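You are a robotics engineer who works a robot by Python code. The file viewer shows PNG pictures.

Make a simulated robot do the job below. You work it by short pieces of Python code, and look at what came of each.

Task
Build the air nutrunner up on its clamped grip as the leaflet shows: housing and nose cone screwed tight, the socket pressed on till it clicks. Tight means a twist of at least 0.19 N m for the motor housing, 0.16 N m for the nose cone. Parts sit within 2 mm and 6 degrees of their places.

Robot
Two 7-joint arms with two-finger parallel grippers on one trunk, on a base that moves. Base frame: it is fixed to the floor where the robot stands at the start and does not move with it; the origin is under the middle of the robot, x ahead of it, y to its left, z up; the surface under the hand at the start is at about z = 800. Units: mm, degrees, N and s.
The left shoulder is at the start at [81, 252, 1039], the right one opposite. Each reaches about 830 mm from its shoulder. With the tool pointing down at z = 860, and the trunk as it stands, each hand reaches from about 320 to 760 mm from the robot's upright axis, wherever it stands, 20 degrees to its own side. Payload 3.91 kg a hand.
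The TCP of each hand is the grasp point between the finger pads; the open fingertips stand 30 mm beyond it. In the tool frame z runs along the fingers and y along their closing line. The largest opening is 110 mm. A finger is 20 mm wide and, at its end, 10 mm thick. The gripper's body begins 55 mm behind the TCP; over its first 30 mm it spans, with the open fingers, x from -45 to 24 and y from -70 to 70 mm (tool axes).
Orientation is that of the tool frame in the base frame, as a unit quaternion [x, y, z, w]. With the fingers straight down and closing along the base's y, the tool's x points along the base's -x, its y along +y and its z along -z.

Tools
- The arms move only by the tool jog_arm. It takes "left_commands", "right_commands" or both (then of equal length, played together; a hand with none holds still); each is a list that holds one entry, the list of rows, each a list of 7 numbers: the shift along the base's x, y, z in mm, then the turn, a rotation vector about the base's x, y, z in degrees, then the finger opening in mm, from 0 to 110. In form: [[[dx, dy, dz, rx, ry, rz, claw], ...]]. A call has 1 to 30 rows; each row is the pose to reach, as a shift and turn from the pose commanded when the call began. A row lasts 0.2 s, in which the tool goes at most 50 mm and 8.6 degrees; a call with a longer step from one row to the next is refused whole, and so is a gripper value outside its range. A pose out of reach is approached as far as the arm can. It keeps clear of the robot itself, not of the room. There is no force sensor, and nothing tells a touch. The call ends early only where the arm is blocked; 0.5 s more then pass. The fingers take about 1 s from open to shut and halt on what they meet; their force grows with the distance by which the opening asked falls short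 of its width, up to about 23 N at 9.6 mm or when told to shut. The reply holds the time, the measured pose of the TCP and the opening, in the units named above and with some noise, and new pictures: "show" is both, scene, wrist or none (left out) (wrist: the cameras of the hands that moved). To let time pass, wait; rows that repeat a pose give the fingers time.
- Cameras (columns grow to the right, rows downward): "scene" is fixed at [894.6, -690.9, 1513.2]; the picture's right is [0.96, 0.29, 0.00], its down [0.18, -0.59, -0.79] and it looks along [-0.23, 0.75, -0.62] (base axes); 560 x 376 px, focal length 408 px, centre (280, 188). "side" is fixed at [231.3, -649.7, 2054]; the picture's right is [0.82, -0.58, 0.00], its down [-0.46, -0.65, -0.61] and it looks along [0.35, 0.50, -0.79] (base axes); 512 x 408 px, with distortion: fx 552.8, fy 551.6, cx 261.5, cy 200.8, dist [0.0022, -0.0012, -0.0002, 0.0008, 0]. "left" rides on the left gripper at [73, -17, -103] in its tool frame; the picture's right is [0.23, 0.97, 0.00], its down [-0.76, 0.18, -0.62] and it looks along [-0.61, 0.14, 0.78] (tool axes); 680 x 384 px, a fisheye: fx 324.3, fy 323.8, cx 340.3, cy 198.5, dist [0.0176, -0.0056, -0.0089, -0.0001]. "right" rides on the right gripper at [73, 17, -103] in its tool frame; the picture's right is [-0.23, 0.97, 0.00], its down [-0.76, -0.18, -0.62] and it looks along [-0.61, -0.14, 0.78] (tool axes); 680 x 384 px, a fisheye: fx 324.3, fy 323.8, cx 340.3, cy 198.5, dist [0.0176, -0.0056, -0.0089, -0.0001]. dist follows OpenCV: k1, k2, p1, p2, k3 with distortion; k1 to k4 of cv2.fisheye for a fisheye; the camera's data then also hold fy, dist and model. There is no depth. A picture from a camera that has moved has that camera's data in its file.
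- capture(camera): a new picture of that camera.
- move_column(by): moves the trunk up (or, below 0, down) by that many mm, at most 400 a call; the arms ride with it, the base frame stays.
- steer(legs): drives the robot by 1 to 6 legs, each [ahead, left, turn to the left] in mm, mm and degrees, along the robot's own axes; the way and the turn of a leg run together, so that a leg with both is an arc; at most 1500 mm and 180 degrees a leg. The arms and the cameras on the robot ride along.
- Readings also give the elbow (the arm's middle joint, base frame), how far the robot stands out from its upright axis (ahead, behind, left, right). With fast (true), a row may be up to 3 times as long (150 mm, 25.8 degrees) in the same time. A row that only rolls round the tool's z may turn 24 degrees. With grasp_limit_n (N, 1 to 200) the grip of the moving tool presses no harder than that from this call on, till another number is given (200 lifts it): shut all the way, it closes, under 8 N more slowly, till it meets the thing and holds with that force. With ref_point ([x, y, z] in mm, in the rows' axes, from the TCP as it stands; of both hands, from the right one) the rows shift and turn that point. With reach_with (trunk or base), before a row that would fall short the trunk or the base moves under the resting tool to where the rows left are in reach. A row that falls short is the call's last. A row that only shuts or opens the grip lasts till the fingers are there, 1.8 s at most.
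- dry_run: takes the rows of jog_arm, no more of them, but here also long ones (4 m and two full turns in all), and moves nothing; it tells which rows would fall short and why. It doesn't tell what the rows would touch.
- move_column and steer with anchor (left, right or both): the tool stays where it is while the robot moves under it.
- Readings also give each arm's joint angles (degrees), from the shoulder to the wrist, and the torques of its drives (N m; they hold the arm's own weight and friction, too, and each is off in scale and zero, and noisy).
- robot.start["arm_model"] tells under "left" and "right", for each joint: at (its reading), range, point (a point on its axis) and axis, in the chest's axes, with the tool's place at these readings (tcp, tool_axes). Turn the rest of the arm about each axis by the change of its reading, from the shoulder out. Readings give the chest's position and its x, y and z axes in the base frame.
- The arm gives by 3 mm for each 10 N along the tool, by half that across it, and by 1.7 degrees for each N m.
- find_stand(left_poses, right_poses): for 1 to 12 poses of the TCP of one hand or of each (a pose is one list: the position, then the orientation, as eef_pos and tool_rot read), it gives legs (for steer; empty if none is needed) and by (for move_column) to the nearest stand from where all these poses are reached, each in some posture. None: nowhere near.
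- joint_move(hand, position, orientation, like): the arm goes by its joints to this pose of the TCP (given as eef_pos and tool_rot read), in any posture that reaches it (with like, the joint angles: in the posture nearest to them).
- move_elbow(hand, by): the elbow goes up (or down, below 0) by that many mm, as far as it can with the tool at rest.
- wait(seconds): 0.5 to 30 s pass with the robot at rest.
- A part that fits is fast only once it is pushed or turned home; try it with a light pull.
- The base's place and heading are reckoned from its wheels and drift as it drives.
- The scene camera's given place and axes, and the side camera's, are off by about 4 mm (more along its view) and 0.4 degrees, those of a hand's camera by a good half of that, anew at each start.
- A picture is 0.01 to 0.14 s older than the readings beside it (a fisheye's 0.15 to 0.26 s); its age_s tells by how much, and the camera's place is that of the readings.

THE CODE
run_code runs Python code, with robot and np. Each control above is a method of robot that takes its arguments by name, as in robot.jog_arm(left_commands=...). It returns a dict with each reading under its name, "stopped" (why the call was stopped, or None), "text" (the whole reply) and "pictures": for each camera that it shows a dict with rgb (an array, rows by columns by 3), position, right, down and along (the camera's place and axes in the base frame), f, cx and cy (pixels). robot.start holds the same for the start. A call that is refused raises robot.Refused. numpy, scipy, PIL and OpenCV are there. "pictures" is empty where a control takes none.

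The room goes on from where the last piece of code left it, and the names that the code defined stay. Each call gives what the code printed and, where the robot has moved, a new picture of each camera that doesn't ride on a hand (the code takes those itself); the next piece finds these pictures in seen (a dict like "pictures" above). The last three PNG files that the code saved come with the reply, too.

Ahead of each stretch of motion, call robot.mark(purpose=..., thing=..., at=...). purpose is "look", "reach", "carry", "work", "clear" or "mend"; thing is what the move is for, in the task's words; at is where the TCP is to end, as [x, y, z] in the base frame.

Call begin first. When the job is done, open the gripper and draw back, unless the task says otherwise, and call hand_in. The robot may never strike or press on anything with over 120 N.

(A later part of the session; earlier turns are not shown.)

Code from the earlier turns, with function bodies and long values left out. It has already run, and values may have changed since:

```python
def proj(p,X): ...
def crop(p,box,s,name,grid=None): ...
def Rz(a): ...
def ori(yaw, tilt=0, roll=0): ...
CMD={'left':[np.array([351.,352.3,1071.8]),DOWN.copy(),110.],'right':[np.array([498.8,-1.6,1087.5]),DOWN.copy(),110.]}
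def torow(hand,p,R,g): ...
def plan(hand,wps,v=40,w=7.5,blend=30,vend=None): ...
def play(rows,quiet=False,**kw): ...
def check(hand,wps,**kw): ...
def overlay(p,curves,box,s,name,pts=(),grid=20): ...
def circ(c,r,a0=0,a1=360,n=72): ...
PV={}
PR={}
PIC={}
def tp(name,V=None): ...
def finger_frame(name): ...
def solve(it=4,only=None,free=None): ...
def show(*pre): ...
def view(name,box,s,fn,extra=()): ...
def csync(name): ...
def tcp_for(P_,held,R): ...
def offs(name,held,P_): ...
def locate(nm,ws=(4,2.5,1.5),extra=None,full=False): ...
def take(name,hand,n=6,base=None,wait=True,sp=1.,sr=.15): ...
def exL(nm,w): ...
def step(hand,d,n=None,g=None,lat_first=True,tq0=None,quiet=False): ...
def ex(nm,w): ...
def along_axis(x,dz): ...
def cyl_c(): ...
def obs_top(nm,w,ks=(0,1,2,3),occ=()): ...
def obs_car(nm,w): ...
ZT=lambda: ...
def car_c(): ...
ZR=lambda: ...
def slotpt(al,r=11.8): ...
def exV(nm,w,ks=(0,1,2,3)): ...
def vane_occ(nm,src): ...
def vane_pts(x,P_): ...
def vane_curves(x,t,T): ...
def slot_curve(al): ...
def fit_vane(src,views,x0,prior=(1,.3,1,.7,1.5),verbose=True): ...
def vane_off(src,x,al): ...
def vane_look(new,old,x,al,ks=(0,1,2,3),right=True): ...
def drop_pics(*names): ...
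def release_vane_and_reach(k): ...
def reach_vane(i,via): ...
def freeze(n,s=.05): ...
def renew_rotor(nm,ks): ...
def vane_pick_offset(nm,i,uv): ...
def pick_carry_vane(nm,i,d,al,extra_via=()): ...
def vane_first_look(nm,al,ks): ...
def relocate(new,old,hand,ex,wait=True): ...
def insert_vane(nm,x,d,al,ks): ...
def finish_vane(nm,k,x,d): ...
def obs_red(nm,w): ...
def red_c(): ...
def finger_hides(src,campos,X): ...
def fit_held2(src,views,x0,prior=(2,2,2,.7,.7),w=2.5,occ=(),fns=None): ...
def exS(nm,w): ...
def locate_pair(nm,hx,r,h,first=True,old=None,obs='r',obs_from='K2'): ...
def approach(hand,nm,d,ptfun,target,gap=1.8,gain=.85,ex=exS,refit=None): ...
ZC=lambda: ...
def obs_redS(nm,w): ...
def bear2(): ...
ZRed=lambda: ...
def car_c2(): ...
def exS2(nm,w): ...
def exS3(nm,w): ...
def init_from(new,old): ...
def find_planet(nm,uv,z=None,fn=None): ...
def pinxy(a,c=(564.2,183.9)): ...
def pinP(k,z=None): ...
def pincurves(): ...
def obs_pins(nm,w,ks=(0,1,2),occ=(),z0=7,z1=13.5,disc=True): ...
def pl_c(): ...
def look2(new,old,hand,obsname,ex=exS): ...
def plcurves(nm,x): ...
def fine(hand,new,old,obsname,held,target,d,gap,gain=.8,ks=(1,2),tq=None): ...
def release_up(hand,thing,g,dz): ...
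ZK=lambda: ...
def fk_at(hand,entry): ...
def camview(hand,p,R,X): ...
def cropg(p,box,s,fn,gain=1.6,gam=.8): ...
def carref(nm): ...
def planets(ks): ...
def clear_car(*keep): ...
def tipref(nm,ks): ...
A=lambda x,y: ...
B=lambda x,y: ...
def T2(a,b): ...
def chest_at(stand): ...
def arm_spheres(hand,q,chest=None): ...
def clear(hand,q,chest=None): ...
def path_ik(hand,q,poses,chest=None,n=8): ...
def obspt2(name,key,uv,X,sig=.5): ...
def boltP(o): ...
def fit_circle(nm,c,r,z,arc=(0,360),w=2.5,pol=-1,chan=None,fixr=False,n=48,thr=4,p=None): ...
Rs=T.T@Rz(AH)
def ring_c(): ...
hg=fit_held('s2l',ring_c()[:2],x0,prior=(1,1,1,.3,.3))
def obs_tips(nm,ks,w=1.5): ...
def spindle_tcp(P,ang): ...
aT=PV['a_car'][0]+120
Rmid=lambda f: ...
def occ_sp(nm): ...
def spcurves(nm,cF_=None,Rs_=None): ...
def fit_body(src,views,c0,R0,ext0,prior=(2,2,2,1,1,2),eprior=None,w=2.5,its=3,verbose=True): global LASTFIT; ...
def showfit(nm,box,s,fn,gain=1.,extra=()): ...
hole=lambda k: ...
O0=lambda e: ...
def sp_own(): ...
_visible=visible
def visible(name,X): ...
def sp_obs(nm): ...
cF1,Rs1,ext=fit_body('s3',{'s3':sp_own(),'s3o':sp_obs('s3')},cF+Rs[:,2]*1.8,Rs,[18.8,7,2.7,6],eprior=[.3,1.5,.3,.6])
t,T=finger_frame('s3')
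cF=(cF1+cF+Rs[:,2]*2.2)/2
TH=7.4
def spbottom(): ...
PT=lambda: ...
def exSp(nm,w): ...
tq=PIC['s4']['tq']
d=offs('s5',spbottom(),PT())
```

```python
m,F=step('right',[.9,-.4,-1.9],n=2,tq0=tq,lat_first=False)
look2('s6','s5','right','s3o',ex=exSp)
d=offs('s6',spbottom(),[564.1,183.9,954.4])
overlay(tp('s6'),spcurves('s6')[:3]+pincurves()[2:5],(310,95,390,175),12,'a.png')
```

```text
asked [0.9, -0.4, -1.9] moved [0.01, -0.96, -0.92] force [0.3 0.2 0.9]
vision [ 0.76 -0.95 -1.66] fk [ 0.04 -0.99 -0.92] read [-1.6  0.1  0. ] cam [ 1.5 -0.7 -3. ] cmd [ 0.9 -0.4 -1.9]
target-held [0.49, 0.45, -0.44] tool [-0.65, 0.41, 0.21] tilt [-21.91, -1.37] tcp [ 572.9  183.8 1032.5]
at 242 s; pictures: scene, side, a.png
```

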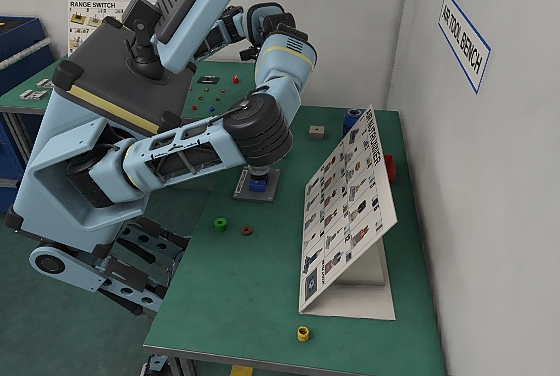

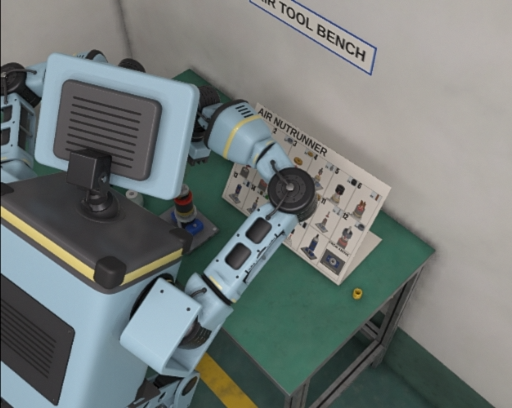

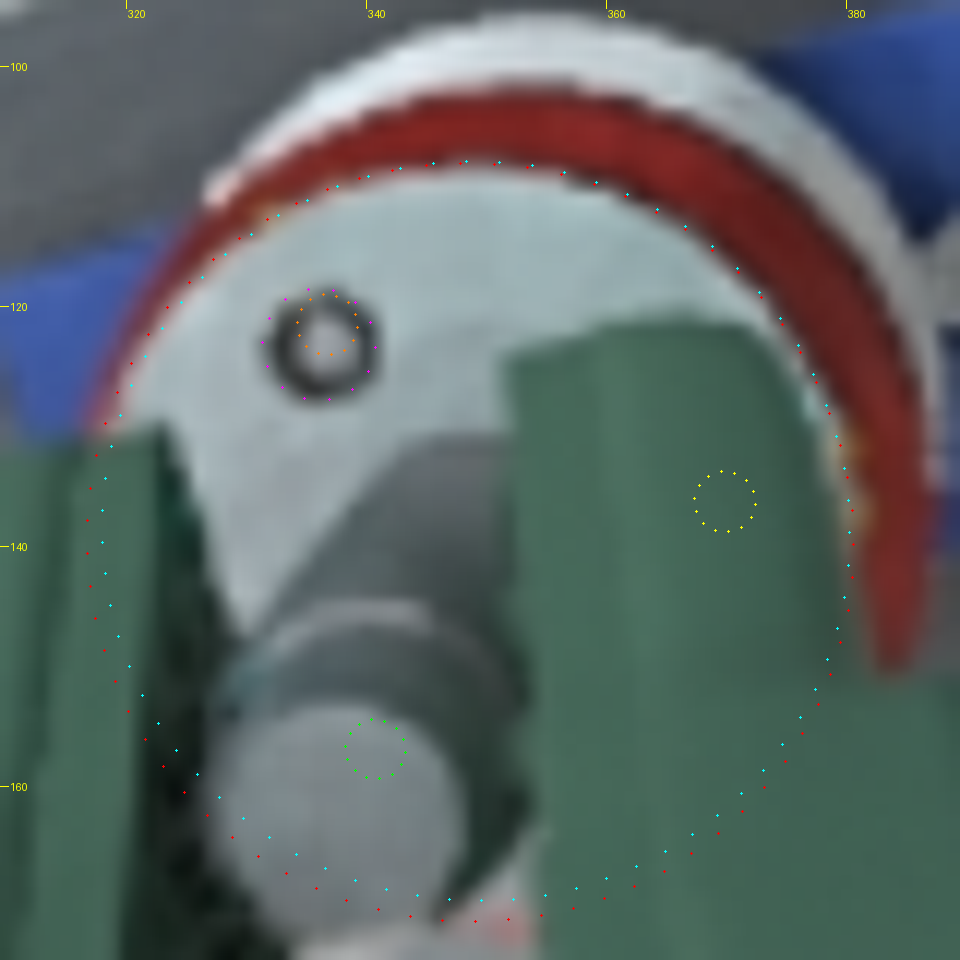

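```python
c,Rr_,g0=CMD['right'];back=-Rr_[:,2]*46
robot.mark(purpose='clear',thing='spindle',at=(c+back).round(1).tolist())
play({'right':[(c,Rr_,18),(c,Rr_,30)]+[(c+back*f,Rr_,34) for f in (.12,.42,.78,1)]})
def exN(nm,w): PIC[nm]['occ']=[(PV['grip'],7,960,1032)];exS(nm,w)
look2('s7','s6','right','s3o',ex=exN);PIC['s7o']['novis']=True
oc=[((563.6,183.5),7,964,1031)]
own=[('c',O0,lambda e:e[0],(-170,170),dict(chan=(0,0,-1),occ=oc))]+[('c',hole(k),lambda e:e[2],(0,350),dict(pol=1,occ=oc)) for k in range(3)]+[('c',lambda e:(0,0,e[4]),lambda e:e[5],(0,350),dict(thr=2))]
ob=[('c',O0,lambda e:e[0],(100,260),dict(chan=(-1,0,0),occ=oc)),('c',O0,lambda e:e[0],(-70,30),dict(pol=-1))]+[('c',hole(k),lambda e:e[2],(0,350),dict(pol=1,occ=oc)) for k in range(3)]+[('s',lambda e:e[3],14,50,s,dict(chan=(-1,1,0),thr=2)) for s in(1,-1)]
cS,RSw,extS=fit_body(None,{'s7':own,'s7o':ob},np.array([563.6,183.5,961.8]),Rz(aT),[18.6,7.4,2.75,5.9,68,4.3],eprior=[.3,.1,.3,.3,3,.6])
print(cS,np.degrees(RSw[:2,2]))
showfit('s7',(295,70,395,170),10,'a.png');showfit('s7o',(0,155,100,275),8,'b.png',1.2)
```

```text
right t 245.0 pos [ 588.7  184.4 1072.8] meas-cmd [2.39, -2.17, -1.49] drot [0.08, 0.54, 0.02] open 34.1 q [148.0, 13.0, -86.0, 87.0, -44.0, 98.0, -83.0]
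vision [16.27  0.18 41.55] fk [15.06  1.74 41.82] read [15.3  1.  39.2] cam [16.1  0.5 42.3] cmd [17.16  1.35 42.66]
body d [0.09, 0.96, -0.45, 0.32, 1.03, -0.39] ext [18.7, 7.4, 2.69, 5.93, 69.39, 4.54] sd [0.1, 0.09, 0.09, 0.22, 0.2, 0.66, 0.09, 0.1, 0.09, 0.07, 3.09, 0.13] [('s7', 60, 0.02), ('s7', 9, -0.16), ('s7', 7, -0.66), ('s7', 13, 0.01), ('s7', 14, -0.03), ('s7o', 30, -0.02), ('s7o', 23, -0.08), ('s7o', 13, 0.03), ('s7o', 8, 0.22), ('s7o', 13, 0.06), ('s7o', 11, -0.16), ('s7o', 11, 0.1)]
[564.  182.6 961.4] [-1.1 -0.2]
at 246 s; pictures: scene, side, a.png, b.png
```

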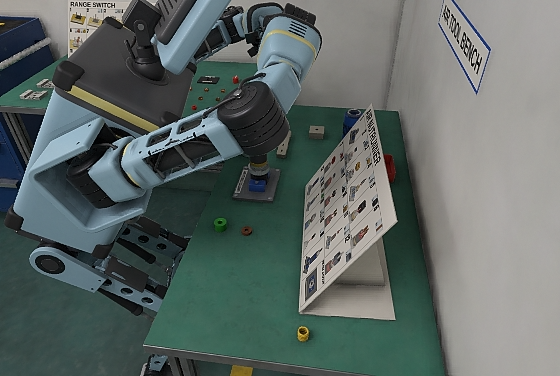

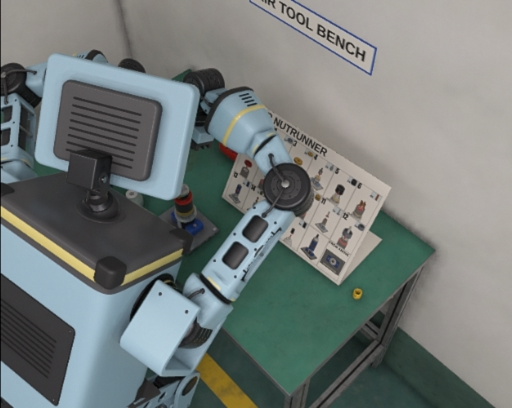

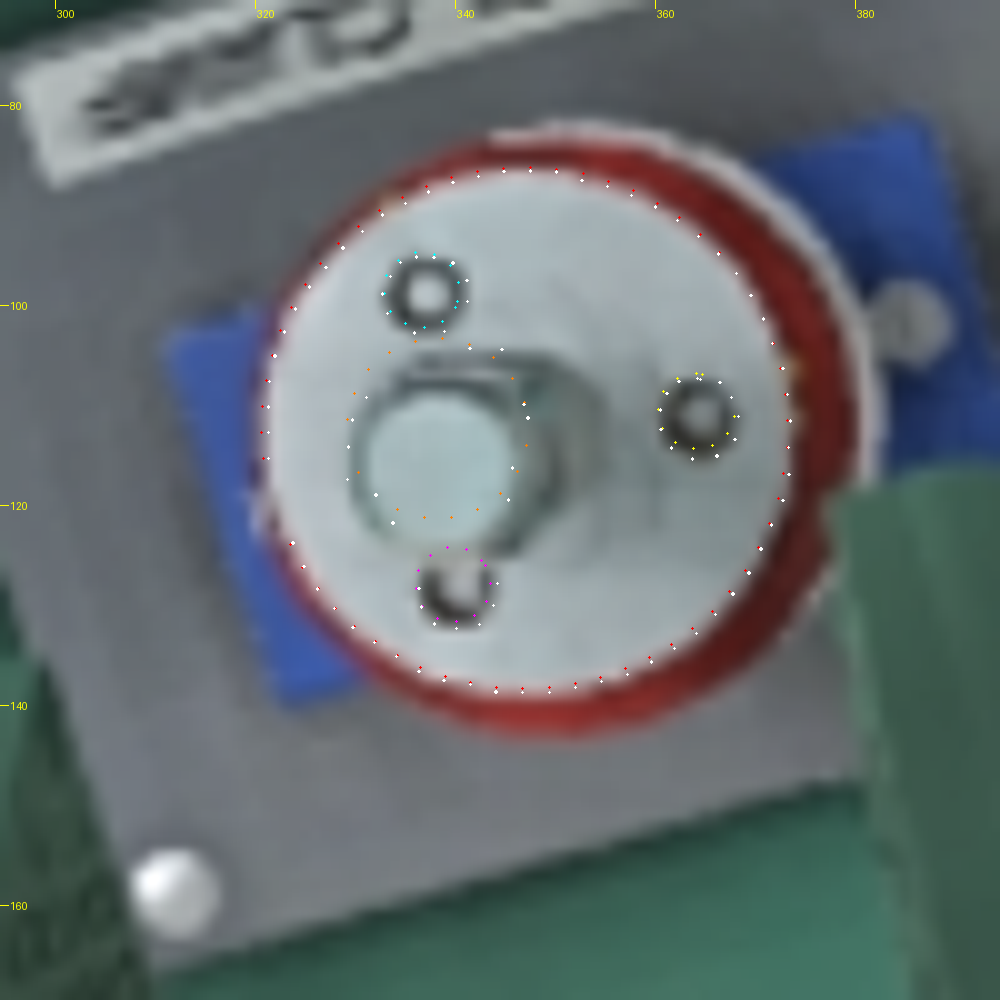

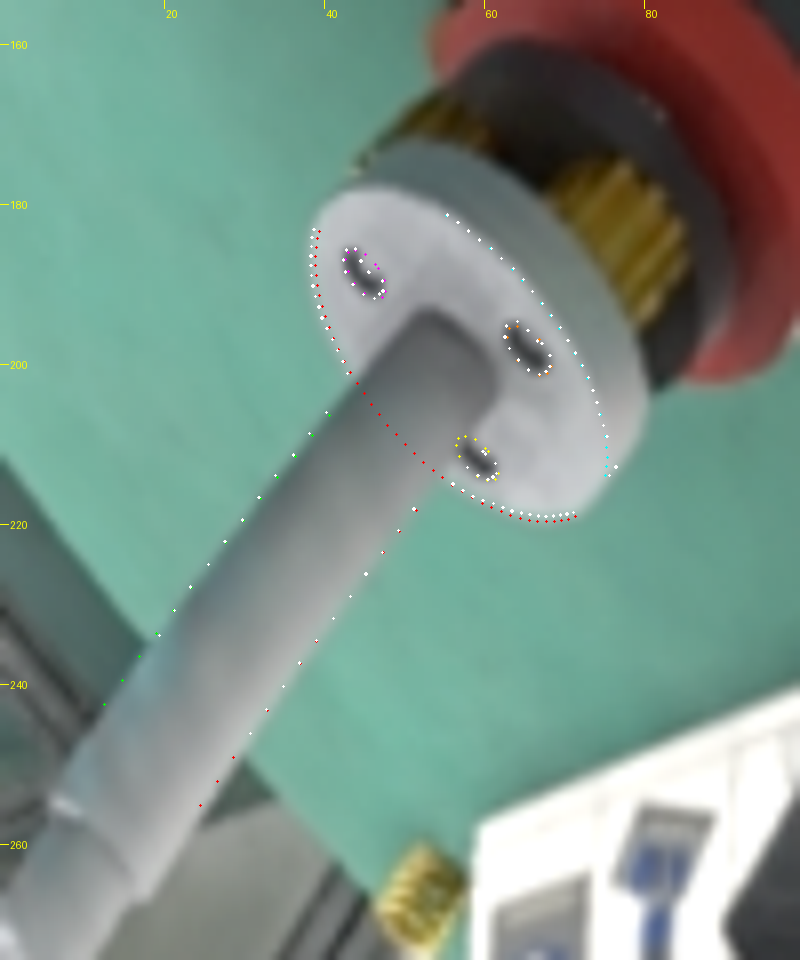

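```python
csync('s7');csync('s3o')
WAIT2=np.array([682,-8,1005.]);RW2=ori(50)
Rw=[((620,120,1075),ori(20,-14),40),(WAIT2,RW2,40)]
RgL=ori(-22);hgb=along_axis(hg,26.6)
hovR=tcp_for([564.0,183.0,961.4+7],hgb,RgL)
Lw=[((562,290,1088),RgL,None),(hovR+[0,0,76],RgL,None),(hovR,RgL,None,25)]
check('right',Rw)
Rr=plan('right',Rw);Lp=plan('left',Lw,blend=9);Lr=[tuple(CMD['left'])]*3+Lp
for i,x in enumerate(Lr): print(i,x[0].round(0),Rr[min(i,len(Rr)-1)][0].round(0))
r=robot.dry_run(left_commands=[[torow('left',*x) for x in Lr]],right_commands=[[torow('right',*Rr[min(i,len(Rr)-1)]) for i in range(len(Lr))]]);print(r['text'])
```

```text
8 rows; every row is in reach
0 [561. 388. 992.] [ 599.  164. 1074.]
1 [561. 388. 992.] [ 611.  138. 1074.]
2 [561. 388. 992.] [ 624.  112. 1069.]
3 [ 561.  371. 1009.] [ 638.   83. 1055.]
4 [ 561.  343. 1037.] [ 651.   55. 1040.]
5 [ 562.  315. 1064.] [ 665.   27. 1024.]
6 [ 562.  284. 1088.] [ 676.    3. 1011.]
7 [ 562.  245. 1089.] [ 682.   -8. 1005.]
8 [ 563.  206. 1089.] [ 682.   -8. 1005.]
9 [ 563.  183. 1077.] [ 682.   -8. 1005.]
10 [ 563.  183. 1052.] [ 682.   -8. 1005.]
11 [ 563.  183. 1028.] [ 682.   -8. 1005.]
12 [ 563.  183. 1014.] [ 682.   -8. 1005.]
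every row is in reach
at 246 s; pictures: scene, side
```

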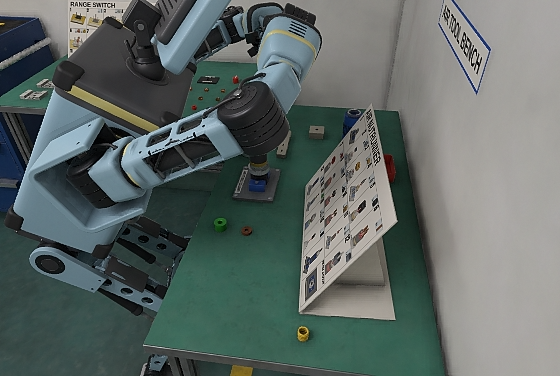

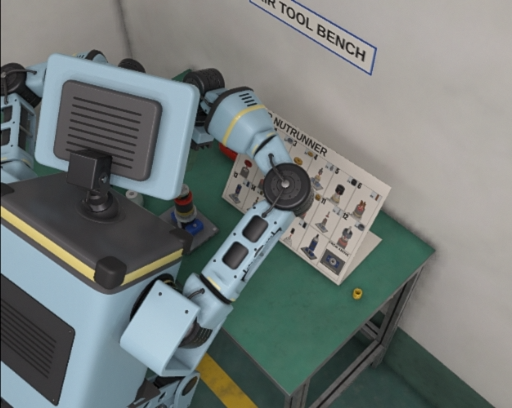

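```python
Lw=[((562,290,1090),RgL,None),(hovR+[0,30,78],RgL,None),(hovR+[0,0,78],RgL,None,14),(hovR+[0,0,62],RgL,None,14),(hovR,RgL,None,25)]
Lp=plan('left',Lw,blend=9);Lr=[tuple(CMD['left'])]*3+Lp;print([x[0][1:].round(0).tolist() for x in Lr])
robot.mark(purpose='carry',thing='ring gear',at=hovR.round(1).tolist())
play({'left':Lr,'right':Rr})
take('r1','left');take('r1o','right',wait=False);init_from('r1','s3o');init_from('r1o','s7')
def exRg(nm,w):
    t,T=finger_frame(nm);c=t+T@hg[:3];PIC[nm]['occ']=[(c[:2],25,c[2]-27,c[2]),(PV['grip'],7,960,1032)];exS(nm,w)
locate('r1',ws=(6,4,2.5,1.5),extra=exRg)
t,T=finger_frame('r1');c=t+T@hg[:3];PIC['r1o']['occ']=[(c[:2],25,c[2]-27,c[2])];locate('r1o',ws=(6,4,2.5,1.5),extra=exS);show('d_r1')
def rgcurves(nm,x=None):
    x=hg if x is None else x;t,T=finger_frame(nm);return [circ(t+T@x[:3],24.1),circ(t+T@along_axis(x,26.6),24.1),circ(t+T@along_axis(x,26.6),19.5)]
d=offs('r1',hgb,cS)
view('r1',(220,20,470,230),4,'a.png',extra=rgcurves('r1')+[circ(cS,18.7)])
view('r1o',(480,50,680,260),5,'b.png',extra=rgcurves('r1')+[circ(cS,18.7)])
```

```text
[[388.0, 992.0], [388.0, 992.0], [388.0, 992.0], [371.0, 1010.0], [343.0, 1037.0], [316.0, 1065.0], [286.0, 1090.0], [247.0, 1091.0], [211.0, 1092.0], [198.0, 1092.0], [185.0, 1090.0], [183.0, 1076.0], [183.0, 1052.0], [183.0, 1028.0], [183.0, 1014.0]]
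left t 249.0 pos [ 566.4  182.4 1011.3] meas-cmd [3.35, -0.76, -2.51] drot [0.45, -0.09, 0.32] open 46.6 q [146.0, 17.0, -84.0, 110.0, -66.0, 94.0, -127.0]
right t 249.0 pos [ 683.5   -7.3 1003.1] meas-cmd [1.5, 0.7, -1.9] drot [-0.22, -0.61, -0.46] open 39.8 q [141.0, 48.0, -82.0, 118.0, -70.0, 103.0, -136.0]
d_r1 [1.6, 0.96, -0.33, 0.08, -0.04, -0.02] +- [0.28, 0.27, 0.24, 0.08, 0.08, 0.06]
d_r1o [1.55, 0.77, -0.19, -0.02, -0.17, -0.02] +- [0.34, 0.32, 0.43, 0.07, 0.07, 0.07]
target-held [-0.1, -0.71, -8.51] tool [-0.18, -0.74, 8.51] tilt [0.08, 0.29] tcp [ 563.1  183.2 1015.3]
at 249 s; pictures: scene, side, a.png, b.png
```

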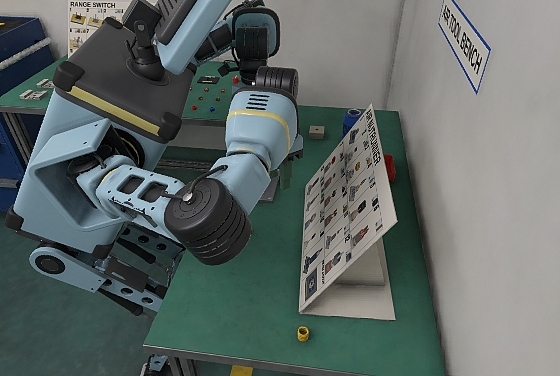

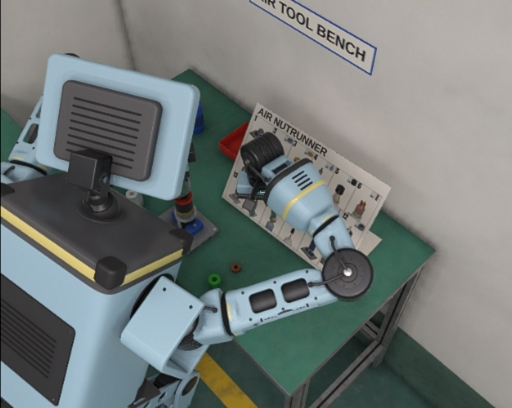

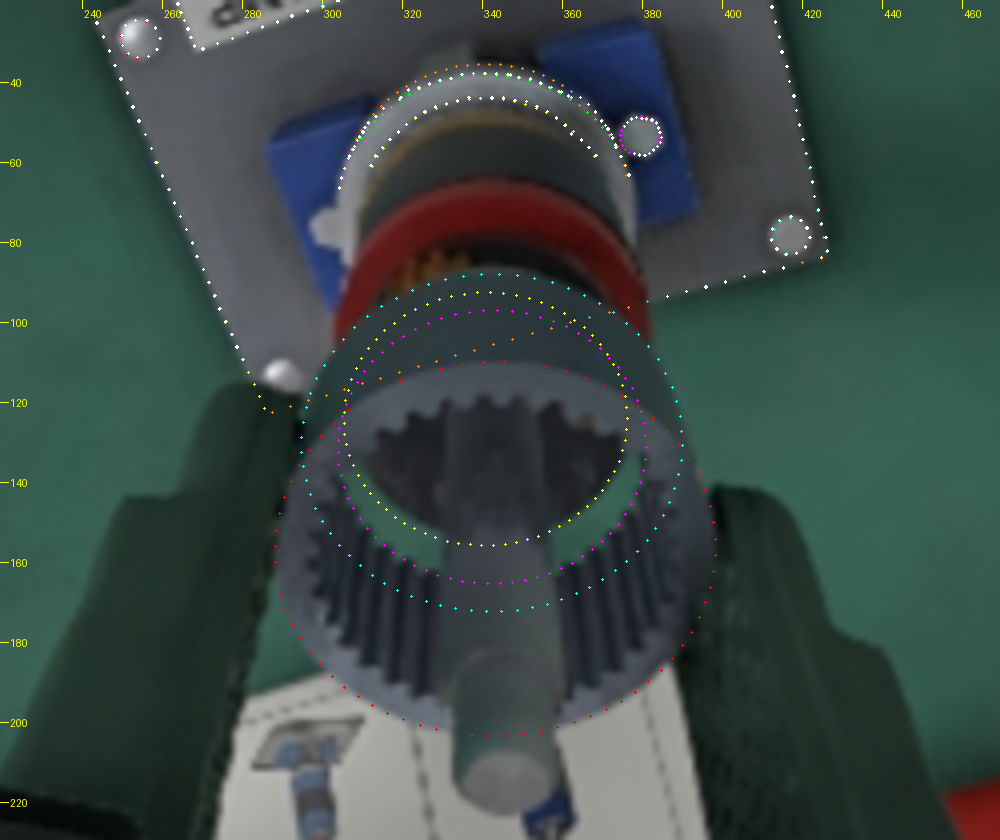

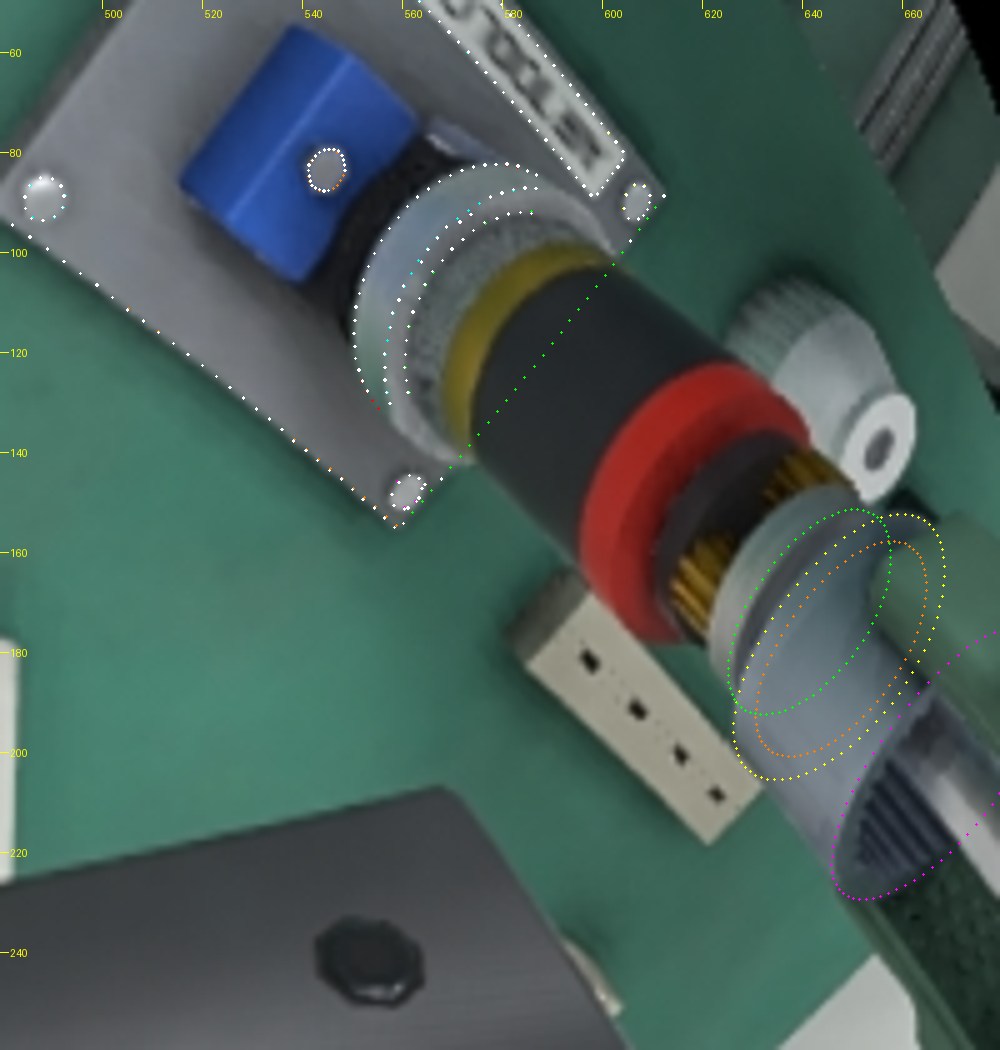

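```python
PR['base2']=(np.zeros(3),np.array([3,3,.3]))
P2_=['s3','s3o','s4','s5','s6','s7','r1','r1o']
solve(3,only=P2_,free=['base2']+['d_'+n for n in P2_]);show('base2','d_s3','d_s7','d_r1');freeze('base2',.2)
PV['d_s7o'][:]=PV['d_s3o']
PIC['r1o']['novis']=True
oc=[((563.6,183.5),7,964,1031)]
own=[('c',O0,lambda e:e[0],(-170,170),dict(chan=(0,0,-1),occ=oc))]
ob=[('c',O0,lambda e:e[0],(100,260),dict(chan=(-1,0,0),occ=oc)),('c',O0,lambda e:e[0],(-70,30),dict(pol=-1))]+[('c',hole(k),lambda e:e[2],(0,350),dict(pol=1,occ=oc)) for k in range(3)]+[('s',lambda e:e[3],14,50,s,dict(chan=(-1,1,0),thr=2)) for s in(1,-1)]
ob2=[('c',lambda e:(0,0,-e[1]),lambda e:e[0],(-70,70),dict(pol=-1))]
cS,RSw,extS=fit_body(None,{'s7':own,'s7o':ob,'r1o':ob2},np.array([563.8,183.2,961.6]),Rz(aT),[18.7,7.4,2.7,5.9],eprior=[.3,.3,.3,.3],prior=(2,2,2,.5,.5,2))
print(cS,np.degrees(RSw[:2,2]))
t,T=finger_frame('r1');Rg0=np.diag([1.,-1,-1])
rown=[('c',O0,lambda e:e[0],(105,165),dict(chan=(0,0,-1),thr=2)),('c',O0,lambda e:e[0],(195,255),dict(chan=(0,0,-1),thr=2)),('c',O0,lambda e:e[0],(-60,60),dict(pol=-1,thr=2)),('c',lambda e:(0,0,-e[1]),lambda e:e[0],(-75,75),dict(chan=(1,-.5,-.5),thr=2))]
rob=[('c',lambda e:(0,0,-e[1]),lambda e:e[0],(-60,80),dict(thr=3)),('c',O0,lambda e:e[0],(20,90),dict(thr=3)),('s',lambda e:e[0],-22,-4,1,dict(chan=(0,1,-1),thr=2)),('s',lambda e:e[0],-22,-4,-1,dict(chan=(0,1,-1),thr=2))]
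cG,RGt,extG=fit_body('r1',{'r1':rown,'r1o':rob},hg[:3],Rg0,[24.1,26.6],eprior=[.2,1.],prior=(2,2,2,.7,.7,.01))
showfit('r1',(280,70,410,215),7,'a.png',1.3);showfit('r1o',(605,135,680,240),9,'b.png')
hgb=cG-RGt[:,2]*extG[1];d=offs('r1',hgb,cS);print(cG,np.degrees((T@RGt)[:2,2]))
```

```text
base2 [-0.3, 0.17, -0.12] +- [0.37, 0.37, 0.06]
d_s3 [-0.02, -0.67, -0.14, 0.06, 0.33, 0.02] +- [0.49, 0.5, 0.31, 0.09, 0.09, 0.08]
d_s3o [-0.78, 1.03, 0.46, 0.0, 0.03, 0.02] +- [0.51, 0.43, 0.4, 0.07, 0.09, 0.08]
d_s7 [0.11, -1.16, -0.83, 0.11, 0.3, -0.12] +- [0.54, 0.51, 0.35, 0.09, 0.1, 0.08]
d_r1 [0.55, 1.17, -0.34, 0.09, 0.02, 0.0] +- [0.44, 0.44, 0.24, 0.08, 0.08, 0.08]
d_r1o [0.49, 1.09, -0.18, -0.03, -0.14, 0.01] +- [0.49, 0.47, 0.43, 0.07, 0.07, 0.08]
body d [0.28, 0.51, -0.23, 0.39, 0.56, -0.3] ext [18.69, 6.31, 2.69, 5.94] sd [0.08, 0.16, 0.12, 0.33, 0.17, 0.57, 0.11, 0.3, 0.08, 0.06] [('s7', 60, 0.1), ('s7o', 30, 0.05), ('s7o', 25, -0.07), ('s7o', 13, -0.01), ('s7o', 8, 0.02), ('s7o', 13, -0.06), ('s7o', 11, -0.09), ('s7o', 11, 0.06), ('r1o', 36, -0.01)]
[563.8 182.6 961.4] [-0.7  0.1]
body d [0.33, 0.18, 0.49, 0.41, 0.05, -0.0] ext [23.95, 27.63] sd [0.05, 0.07, 0.12, 0.31, 0.18, 0.01, 0.05, 0.14] [('r1', 7, -0.1), ('r1', 38, 0.03), ('r1', 33, 0.06), ('r1o', 43, 0.0), ('r1o', 23, -0.03), ('r1o', 14, 0.09)]
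target-held [-0.02, -0.51, -7.94] tool [-0.19, -0.52, 7.94] tilt [0.03, 0.3] tcp [ 563.3  183.2 1015.3]
[-0.6  0.1 18.3] [0.1 0.1]
at 249 s; pictures: a.png, b.png
```

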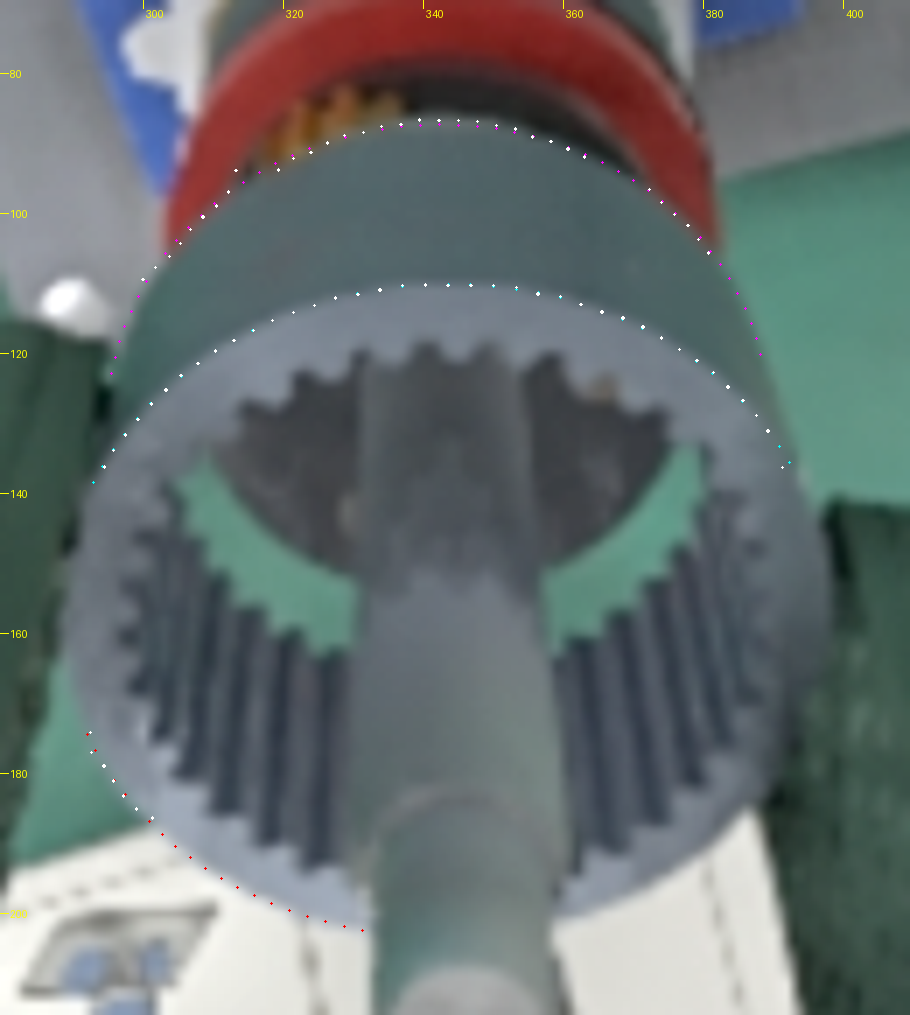

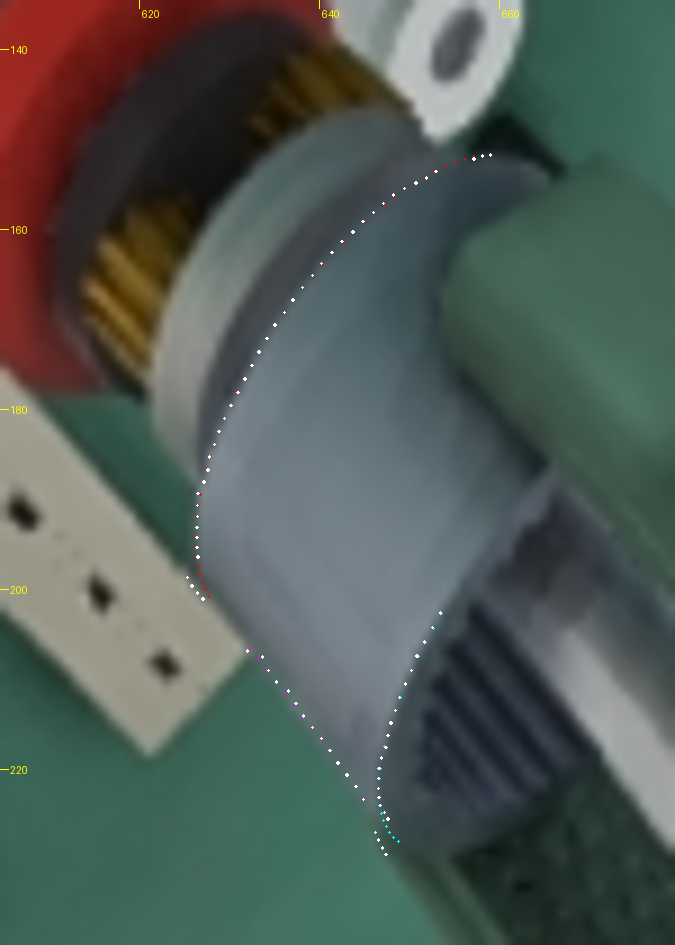

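```python
tq=PIC['r1']['tq']
m,F=step('left',[0,-.1,-11.5],tq0=tq,n=4)
if F[2]<3: m,F=step('left',[.1,.2,-8.5],tq0=tq,n=3)
look2('r2','r1','left','r1o',ex=exRg);PIC['r2o']['novis']=True
d=offs('r2',hgb,[564.2,183.8,ZRed()])
fit_body('r2',{'r2':rown,'r2o':rob},cG,RGt,extG,eprior=[.01,.01],prior=(2,2,2,.7,.7,.01))
showfit('r2',(280,70,410,215),7,'a.png',1.3);showfit('r2o',(585,115,680,230),9,'b.png')
```

```text
asked [0.0, -0.1, -11.5] moved [-0.98, -1.09, -12.01] force [ 1.4 -1.6 -1. ]
asked [0.1, 0.2, -8.5] moved [0.36, 0.55, -9.14] force [ 1.2 -0.3 -0.1]
vision [ -0.27  -0.52 -21.76] fk [ -1.1   -0.59 -21.31] read [ -0.1  -0.6 -20.9] cam [  0.1   0.  -21.8] cmd [  0.1   0.1 -20. ]
target-held [0.72, 1.17, -12.38] tool [-0.27, 1.29, 12.38] tilt [-0.06, 0.32] tcp [563.  182.7 993.5]
body d [0.0, -0.08, 0.22, -0.31, 0.62, 0.0] ext [23.95, 27.63] sd [0.05, 0.06, 0.09, 0.26, 0.16, 0.01, 0.01, 0.01] [('r2', 11, 0.16), ('r2', 39, -0.04), ('r2', 42, 0.02), ('r2o', 44, 0.1), ('r2o', 22, -0.12), ('r2o', 7, -1.0)]
at 252 s; pictures: scene, side, a.png, b.png
```

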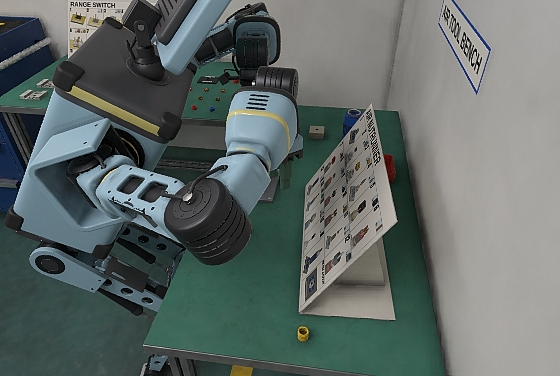

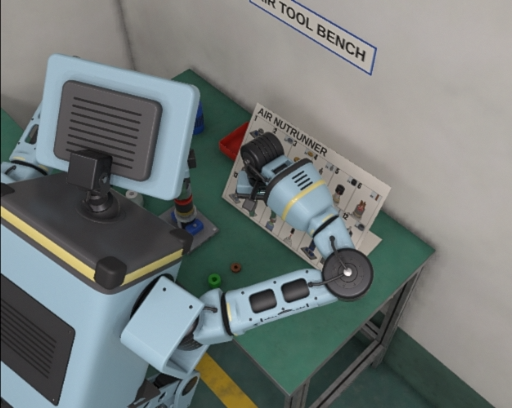

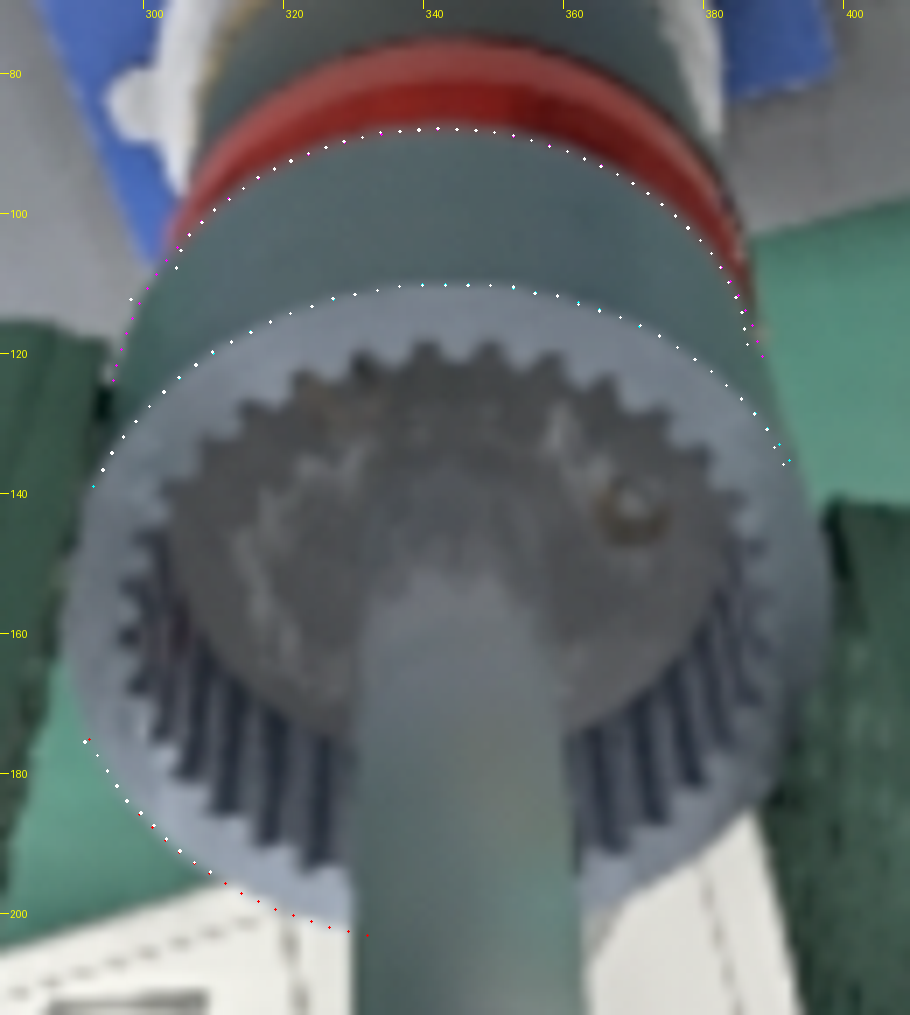

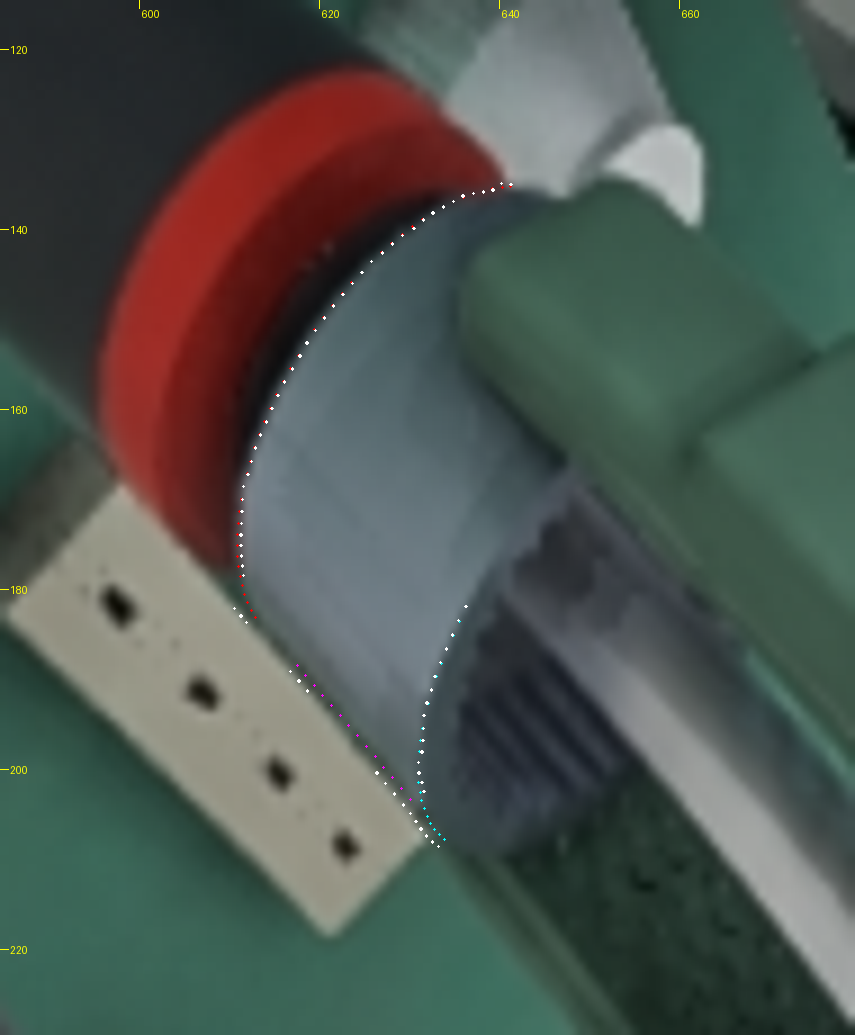

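```python
m,F=step('left',[.6,.95,-10.8],tq0=tq,n=4,lat_first=False)
look2('r3','r2','left','r1o',ex=exRg);PIC['r3o']['novis']=True
d=offs('r3',hgb,[564.2,183.8,ZRed()])
cG3,RG3,_=fit_body('r3',{'r3':rown,'r3o':rob[:2]},cG,RGt,extG,eprior=[.01,.01],prior=(2,2,2,.7,.7,.01))
d=offs('r3',cG3-RG3[:,2]*extG[1],[564.2,183.8,ZRed()])
showfit('r3',(280,70,410,215),7,'a.png',1.3,extra=[circ((564.2,183.8,ZRed()),23.84)]);showfit('r3o',(575,105,670,220),9,'b.png',extra=[circ((564.2,183.8,ZRed()),23.84)])
```

```text
asked [0.6, 0.95, -10.8] moved [1.3, 1.11, -10.87] force [ 1.5 -1.2 -1.3]
vision [  1.29   1.23 -10.76] fk [  1.22   1.42 -10.87] read [  0.7   1.9 -10.1] cam [  0.9   1.3 -10.3] cmd [  0.6    0.95 -10.8 ]
target-held [-0.51, -0.06, -1.62] tool [0.45, -0.26, 1.62] tilt [-0.13, 0.32] tcp [564.3 183.9 982.7]
body d [0.03, -0.08, 0.24, -0.42, 0.39, -0.0] ext [23.95, 27.63] sd [0.05, 0.06, 0.09, 0.28, 0.17, 0.01, 0.01, 0.01] [('r3', 13, 0.01), ('r3', 5, -0.54), ('r3', 39, -0.04), ('r3', 28, 0.07), ('r3o', 36, 0.09), ('r3o', 22, -0.07)]
target-held [-0.78, -0.26, -1.86] tool [0.61, -0.54, 1.86] tilt [-0.13, 0.32] tcp [564.3 183.9 982.7]
at 254 s; pictures: scene, side, a.png, b.png
```

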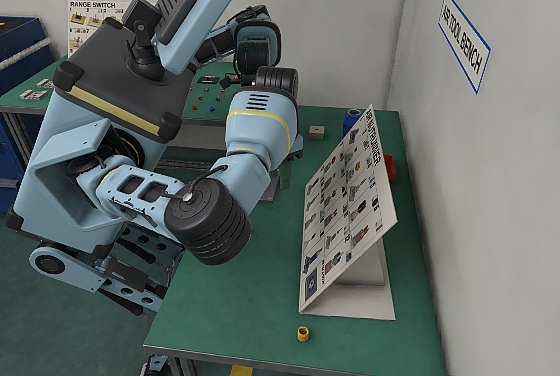

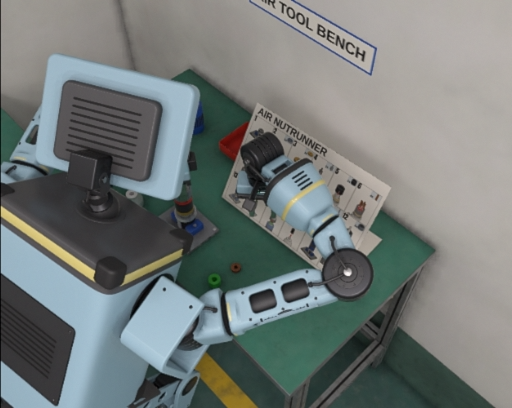

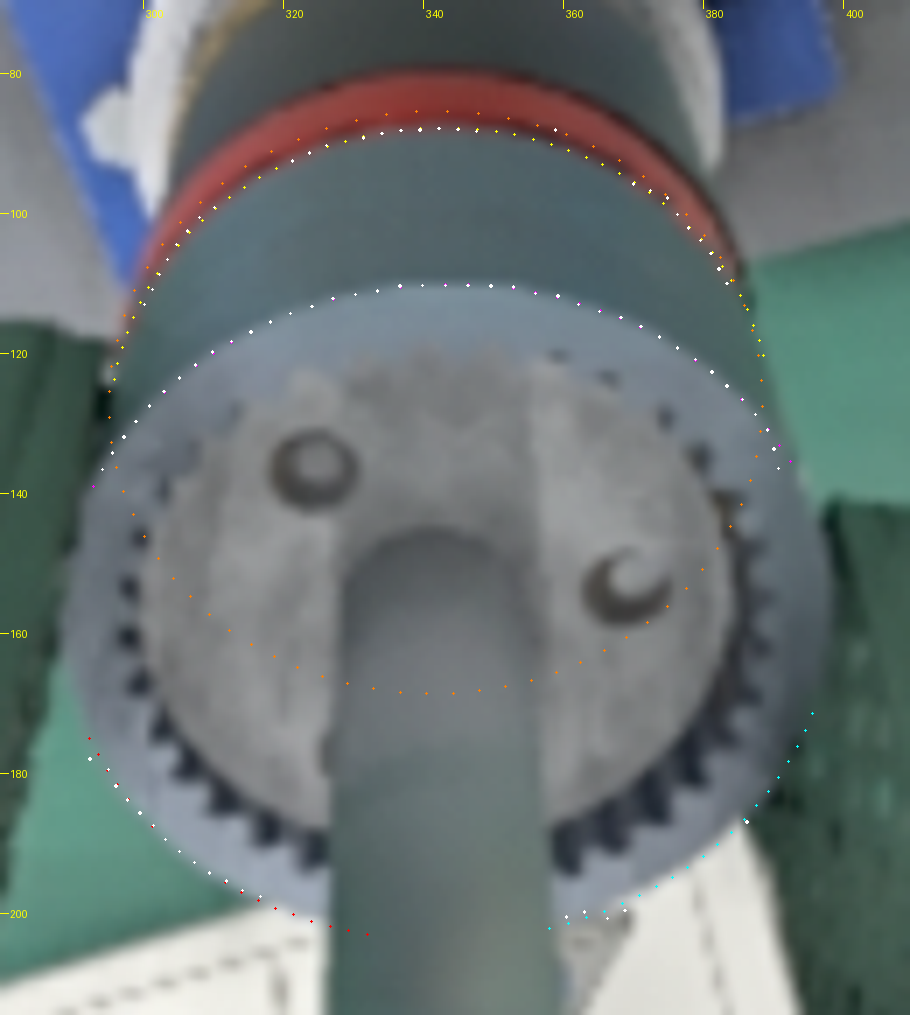

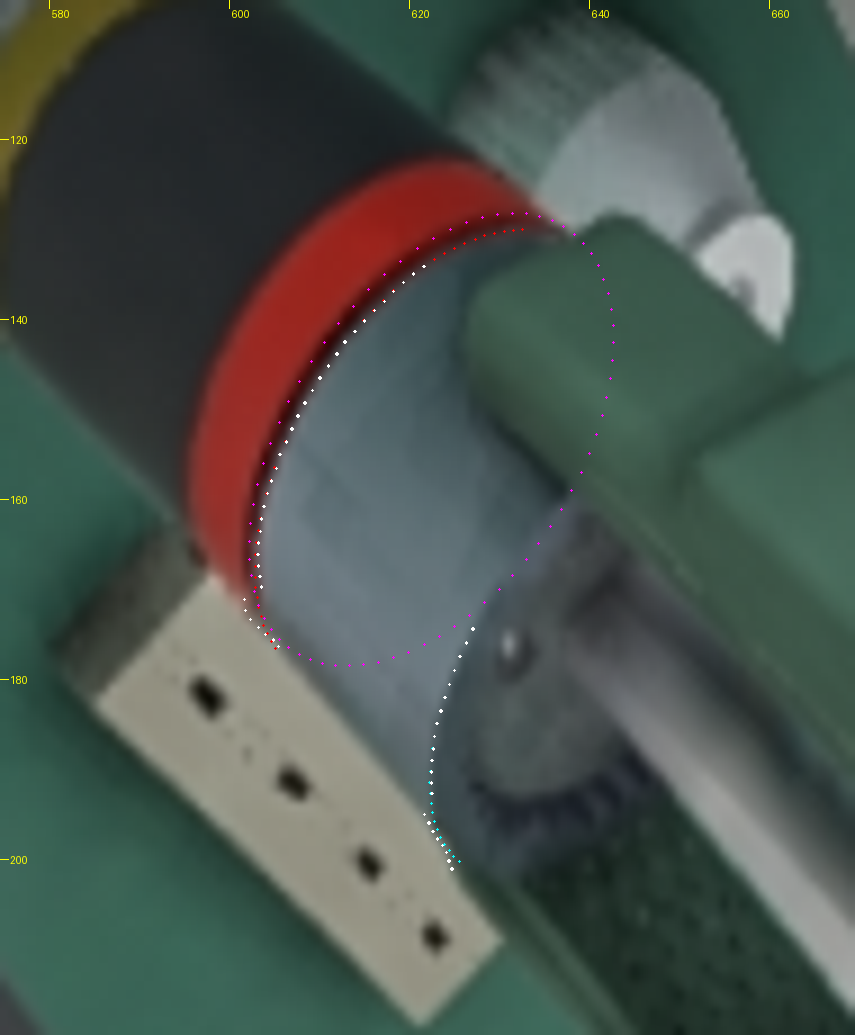

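```python
m,F=step('left',[-.5,-.12,-1.5],tq0=tq,n=2)
look2('r4','r3','left','r1o',ex=exRg);PIC['r4o']['novis']=True
d=offs('r4',hgb,[564.2,183.8,ZRed()])
cG4,RG4,_=fit_body('r4',{'r4':rown,'r4o':rob[:2]},cG,RGt,extG,eprior=[.01,.01],prior=(2,2,2,.7,.7,.01))
d=offs('r4',cG4-RG4[:,2]*extG[1],[564.2,183.8,ZRed()])
showfit('r4',(280,70,410,215),7,'a.png',1.3,extra=[circ((564.2,183.8,ZRed()),23.84)]);showfit('r4o',(575,105,670,220),9,'b.png',extra=[circ((564.2,183.8,ZRed()),23.84)])
```

```text
asked [-0.5, -0.12, -1.5] moved [-0.67, -0.7, -1.09] force [ 1.3 -1.4 -1. ]
vision [-0.95 -0.18 -1.48] fk [-0.67 -0.69 -1.09] read [-1.7 -2.2 -2.6] cam [-0.5 -0.3 -2.4] cmd [-0.5  -0.12 -1.5 ]
target-held [0.4, 0.15, -0.14] tool [-0.31, 0.29, 0.14] tilt [-0.09, 0.29] tcp [563.3 183.7 981.3]
body d [0.05, -0.05, 0.26, -0.4, 0.35, -0.0] ext [23.95, 27.63] sd [0.05, 0.07, 0.1, 0.28, 0.16, 0.01, 0.01, 0.01] [('r4', 16, 0.07), ('r4', 4, -1.13), ('r4', 38, 0.02), ('r4', 39, -0.04), ('r4o', 40, -0.11), ('r4o', 21, -0.06)]
target-held [0.2, -0.03, -0.4] tool [-0.2, 0.04, 0.4] tilt [-0.09, 0.29] tcp [563.3 183.7 981.3]
at 255 s; pictures: scene, side, a.png, b.png
```

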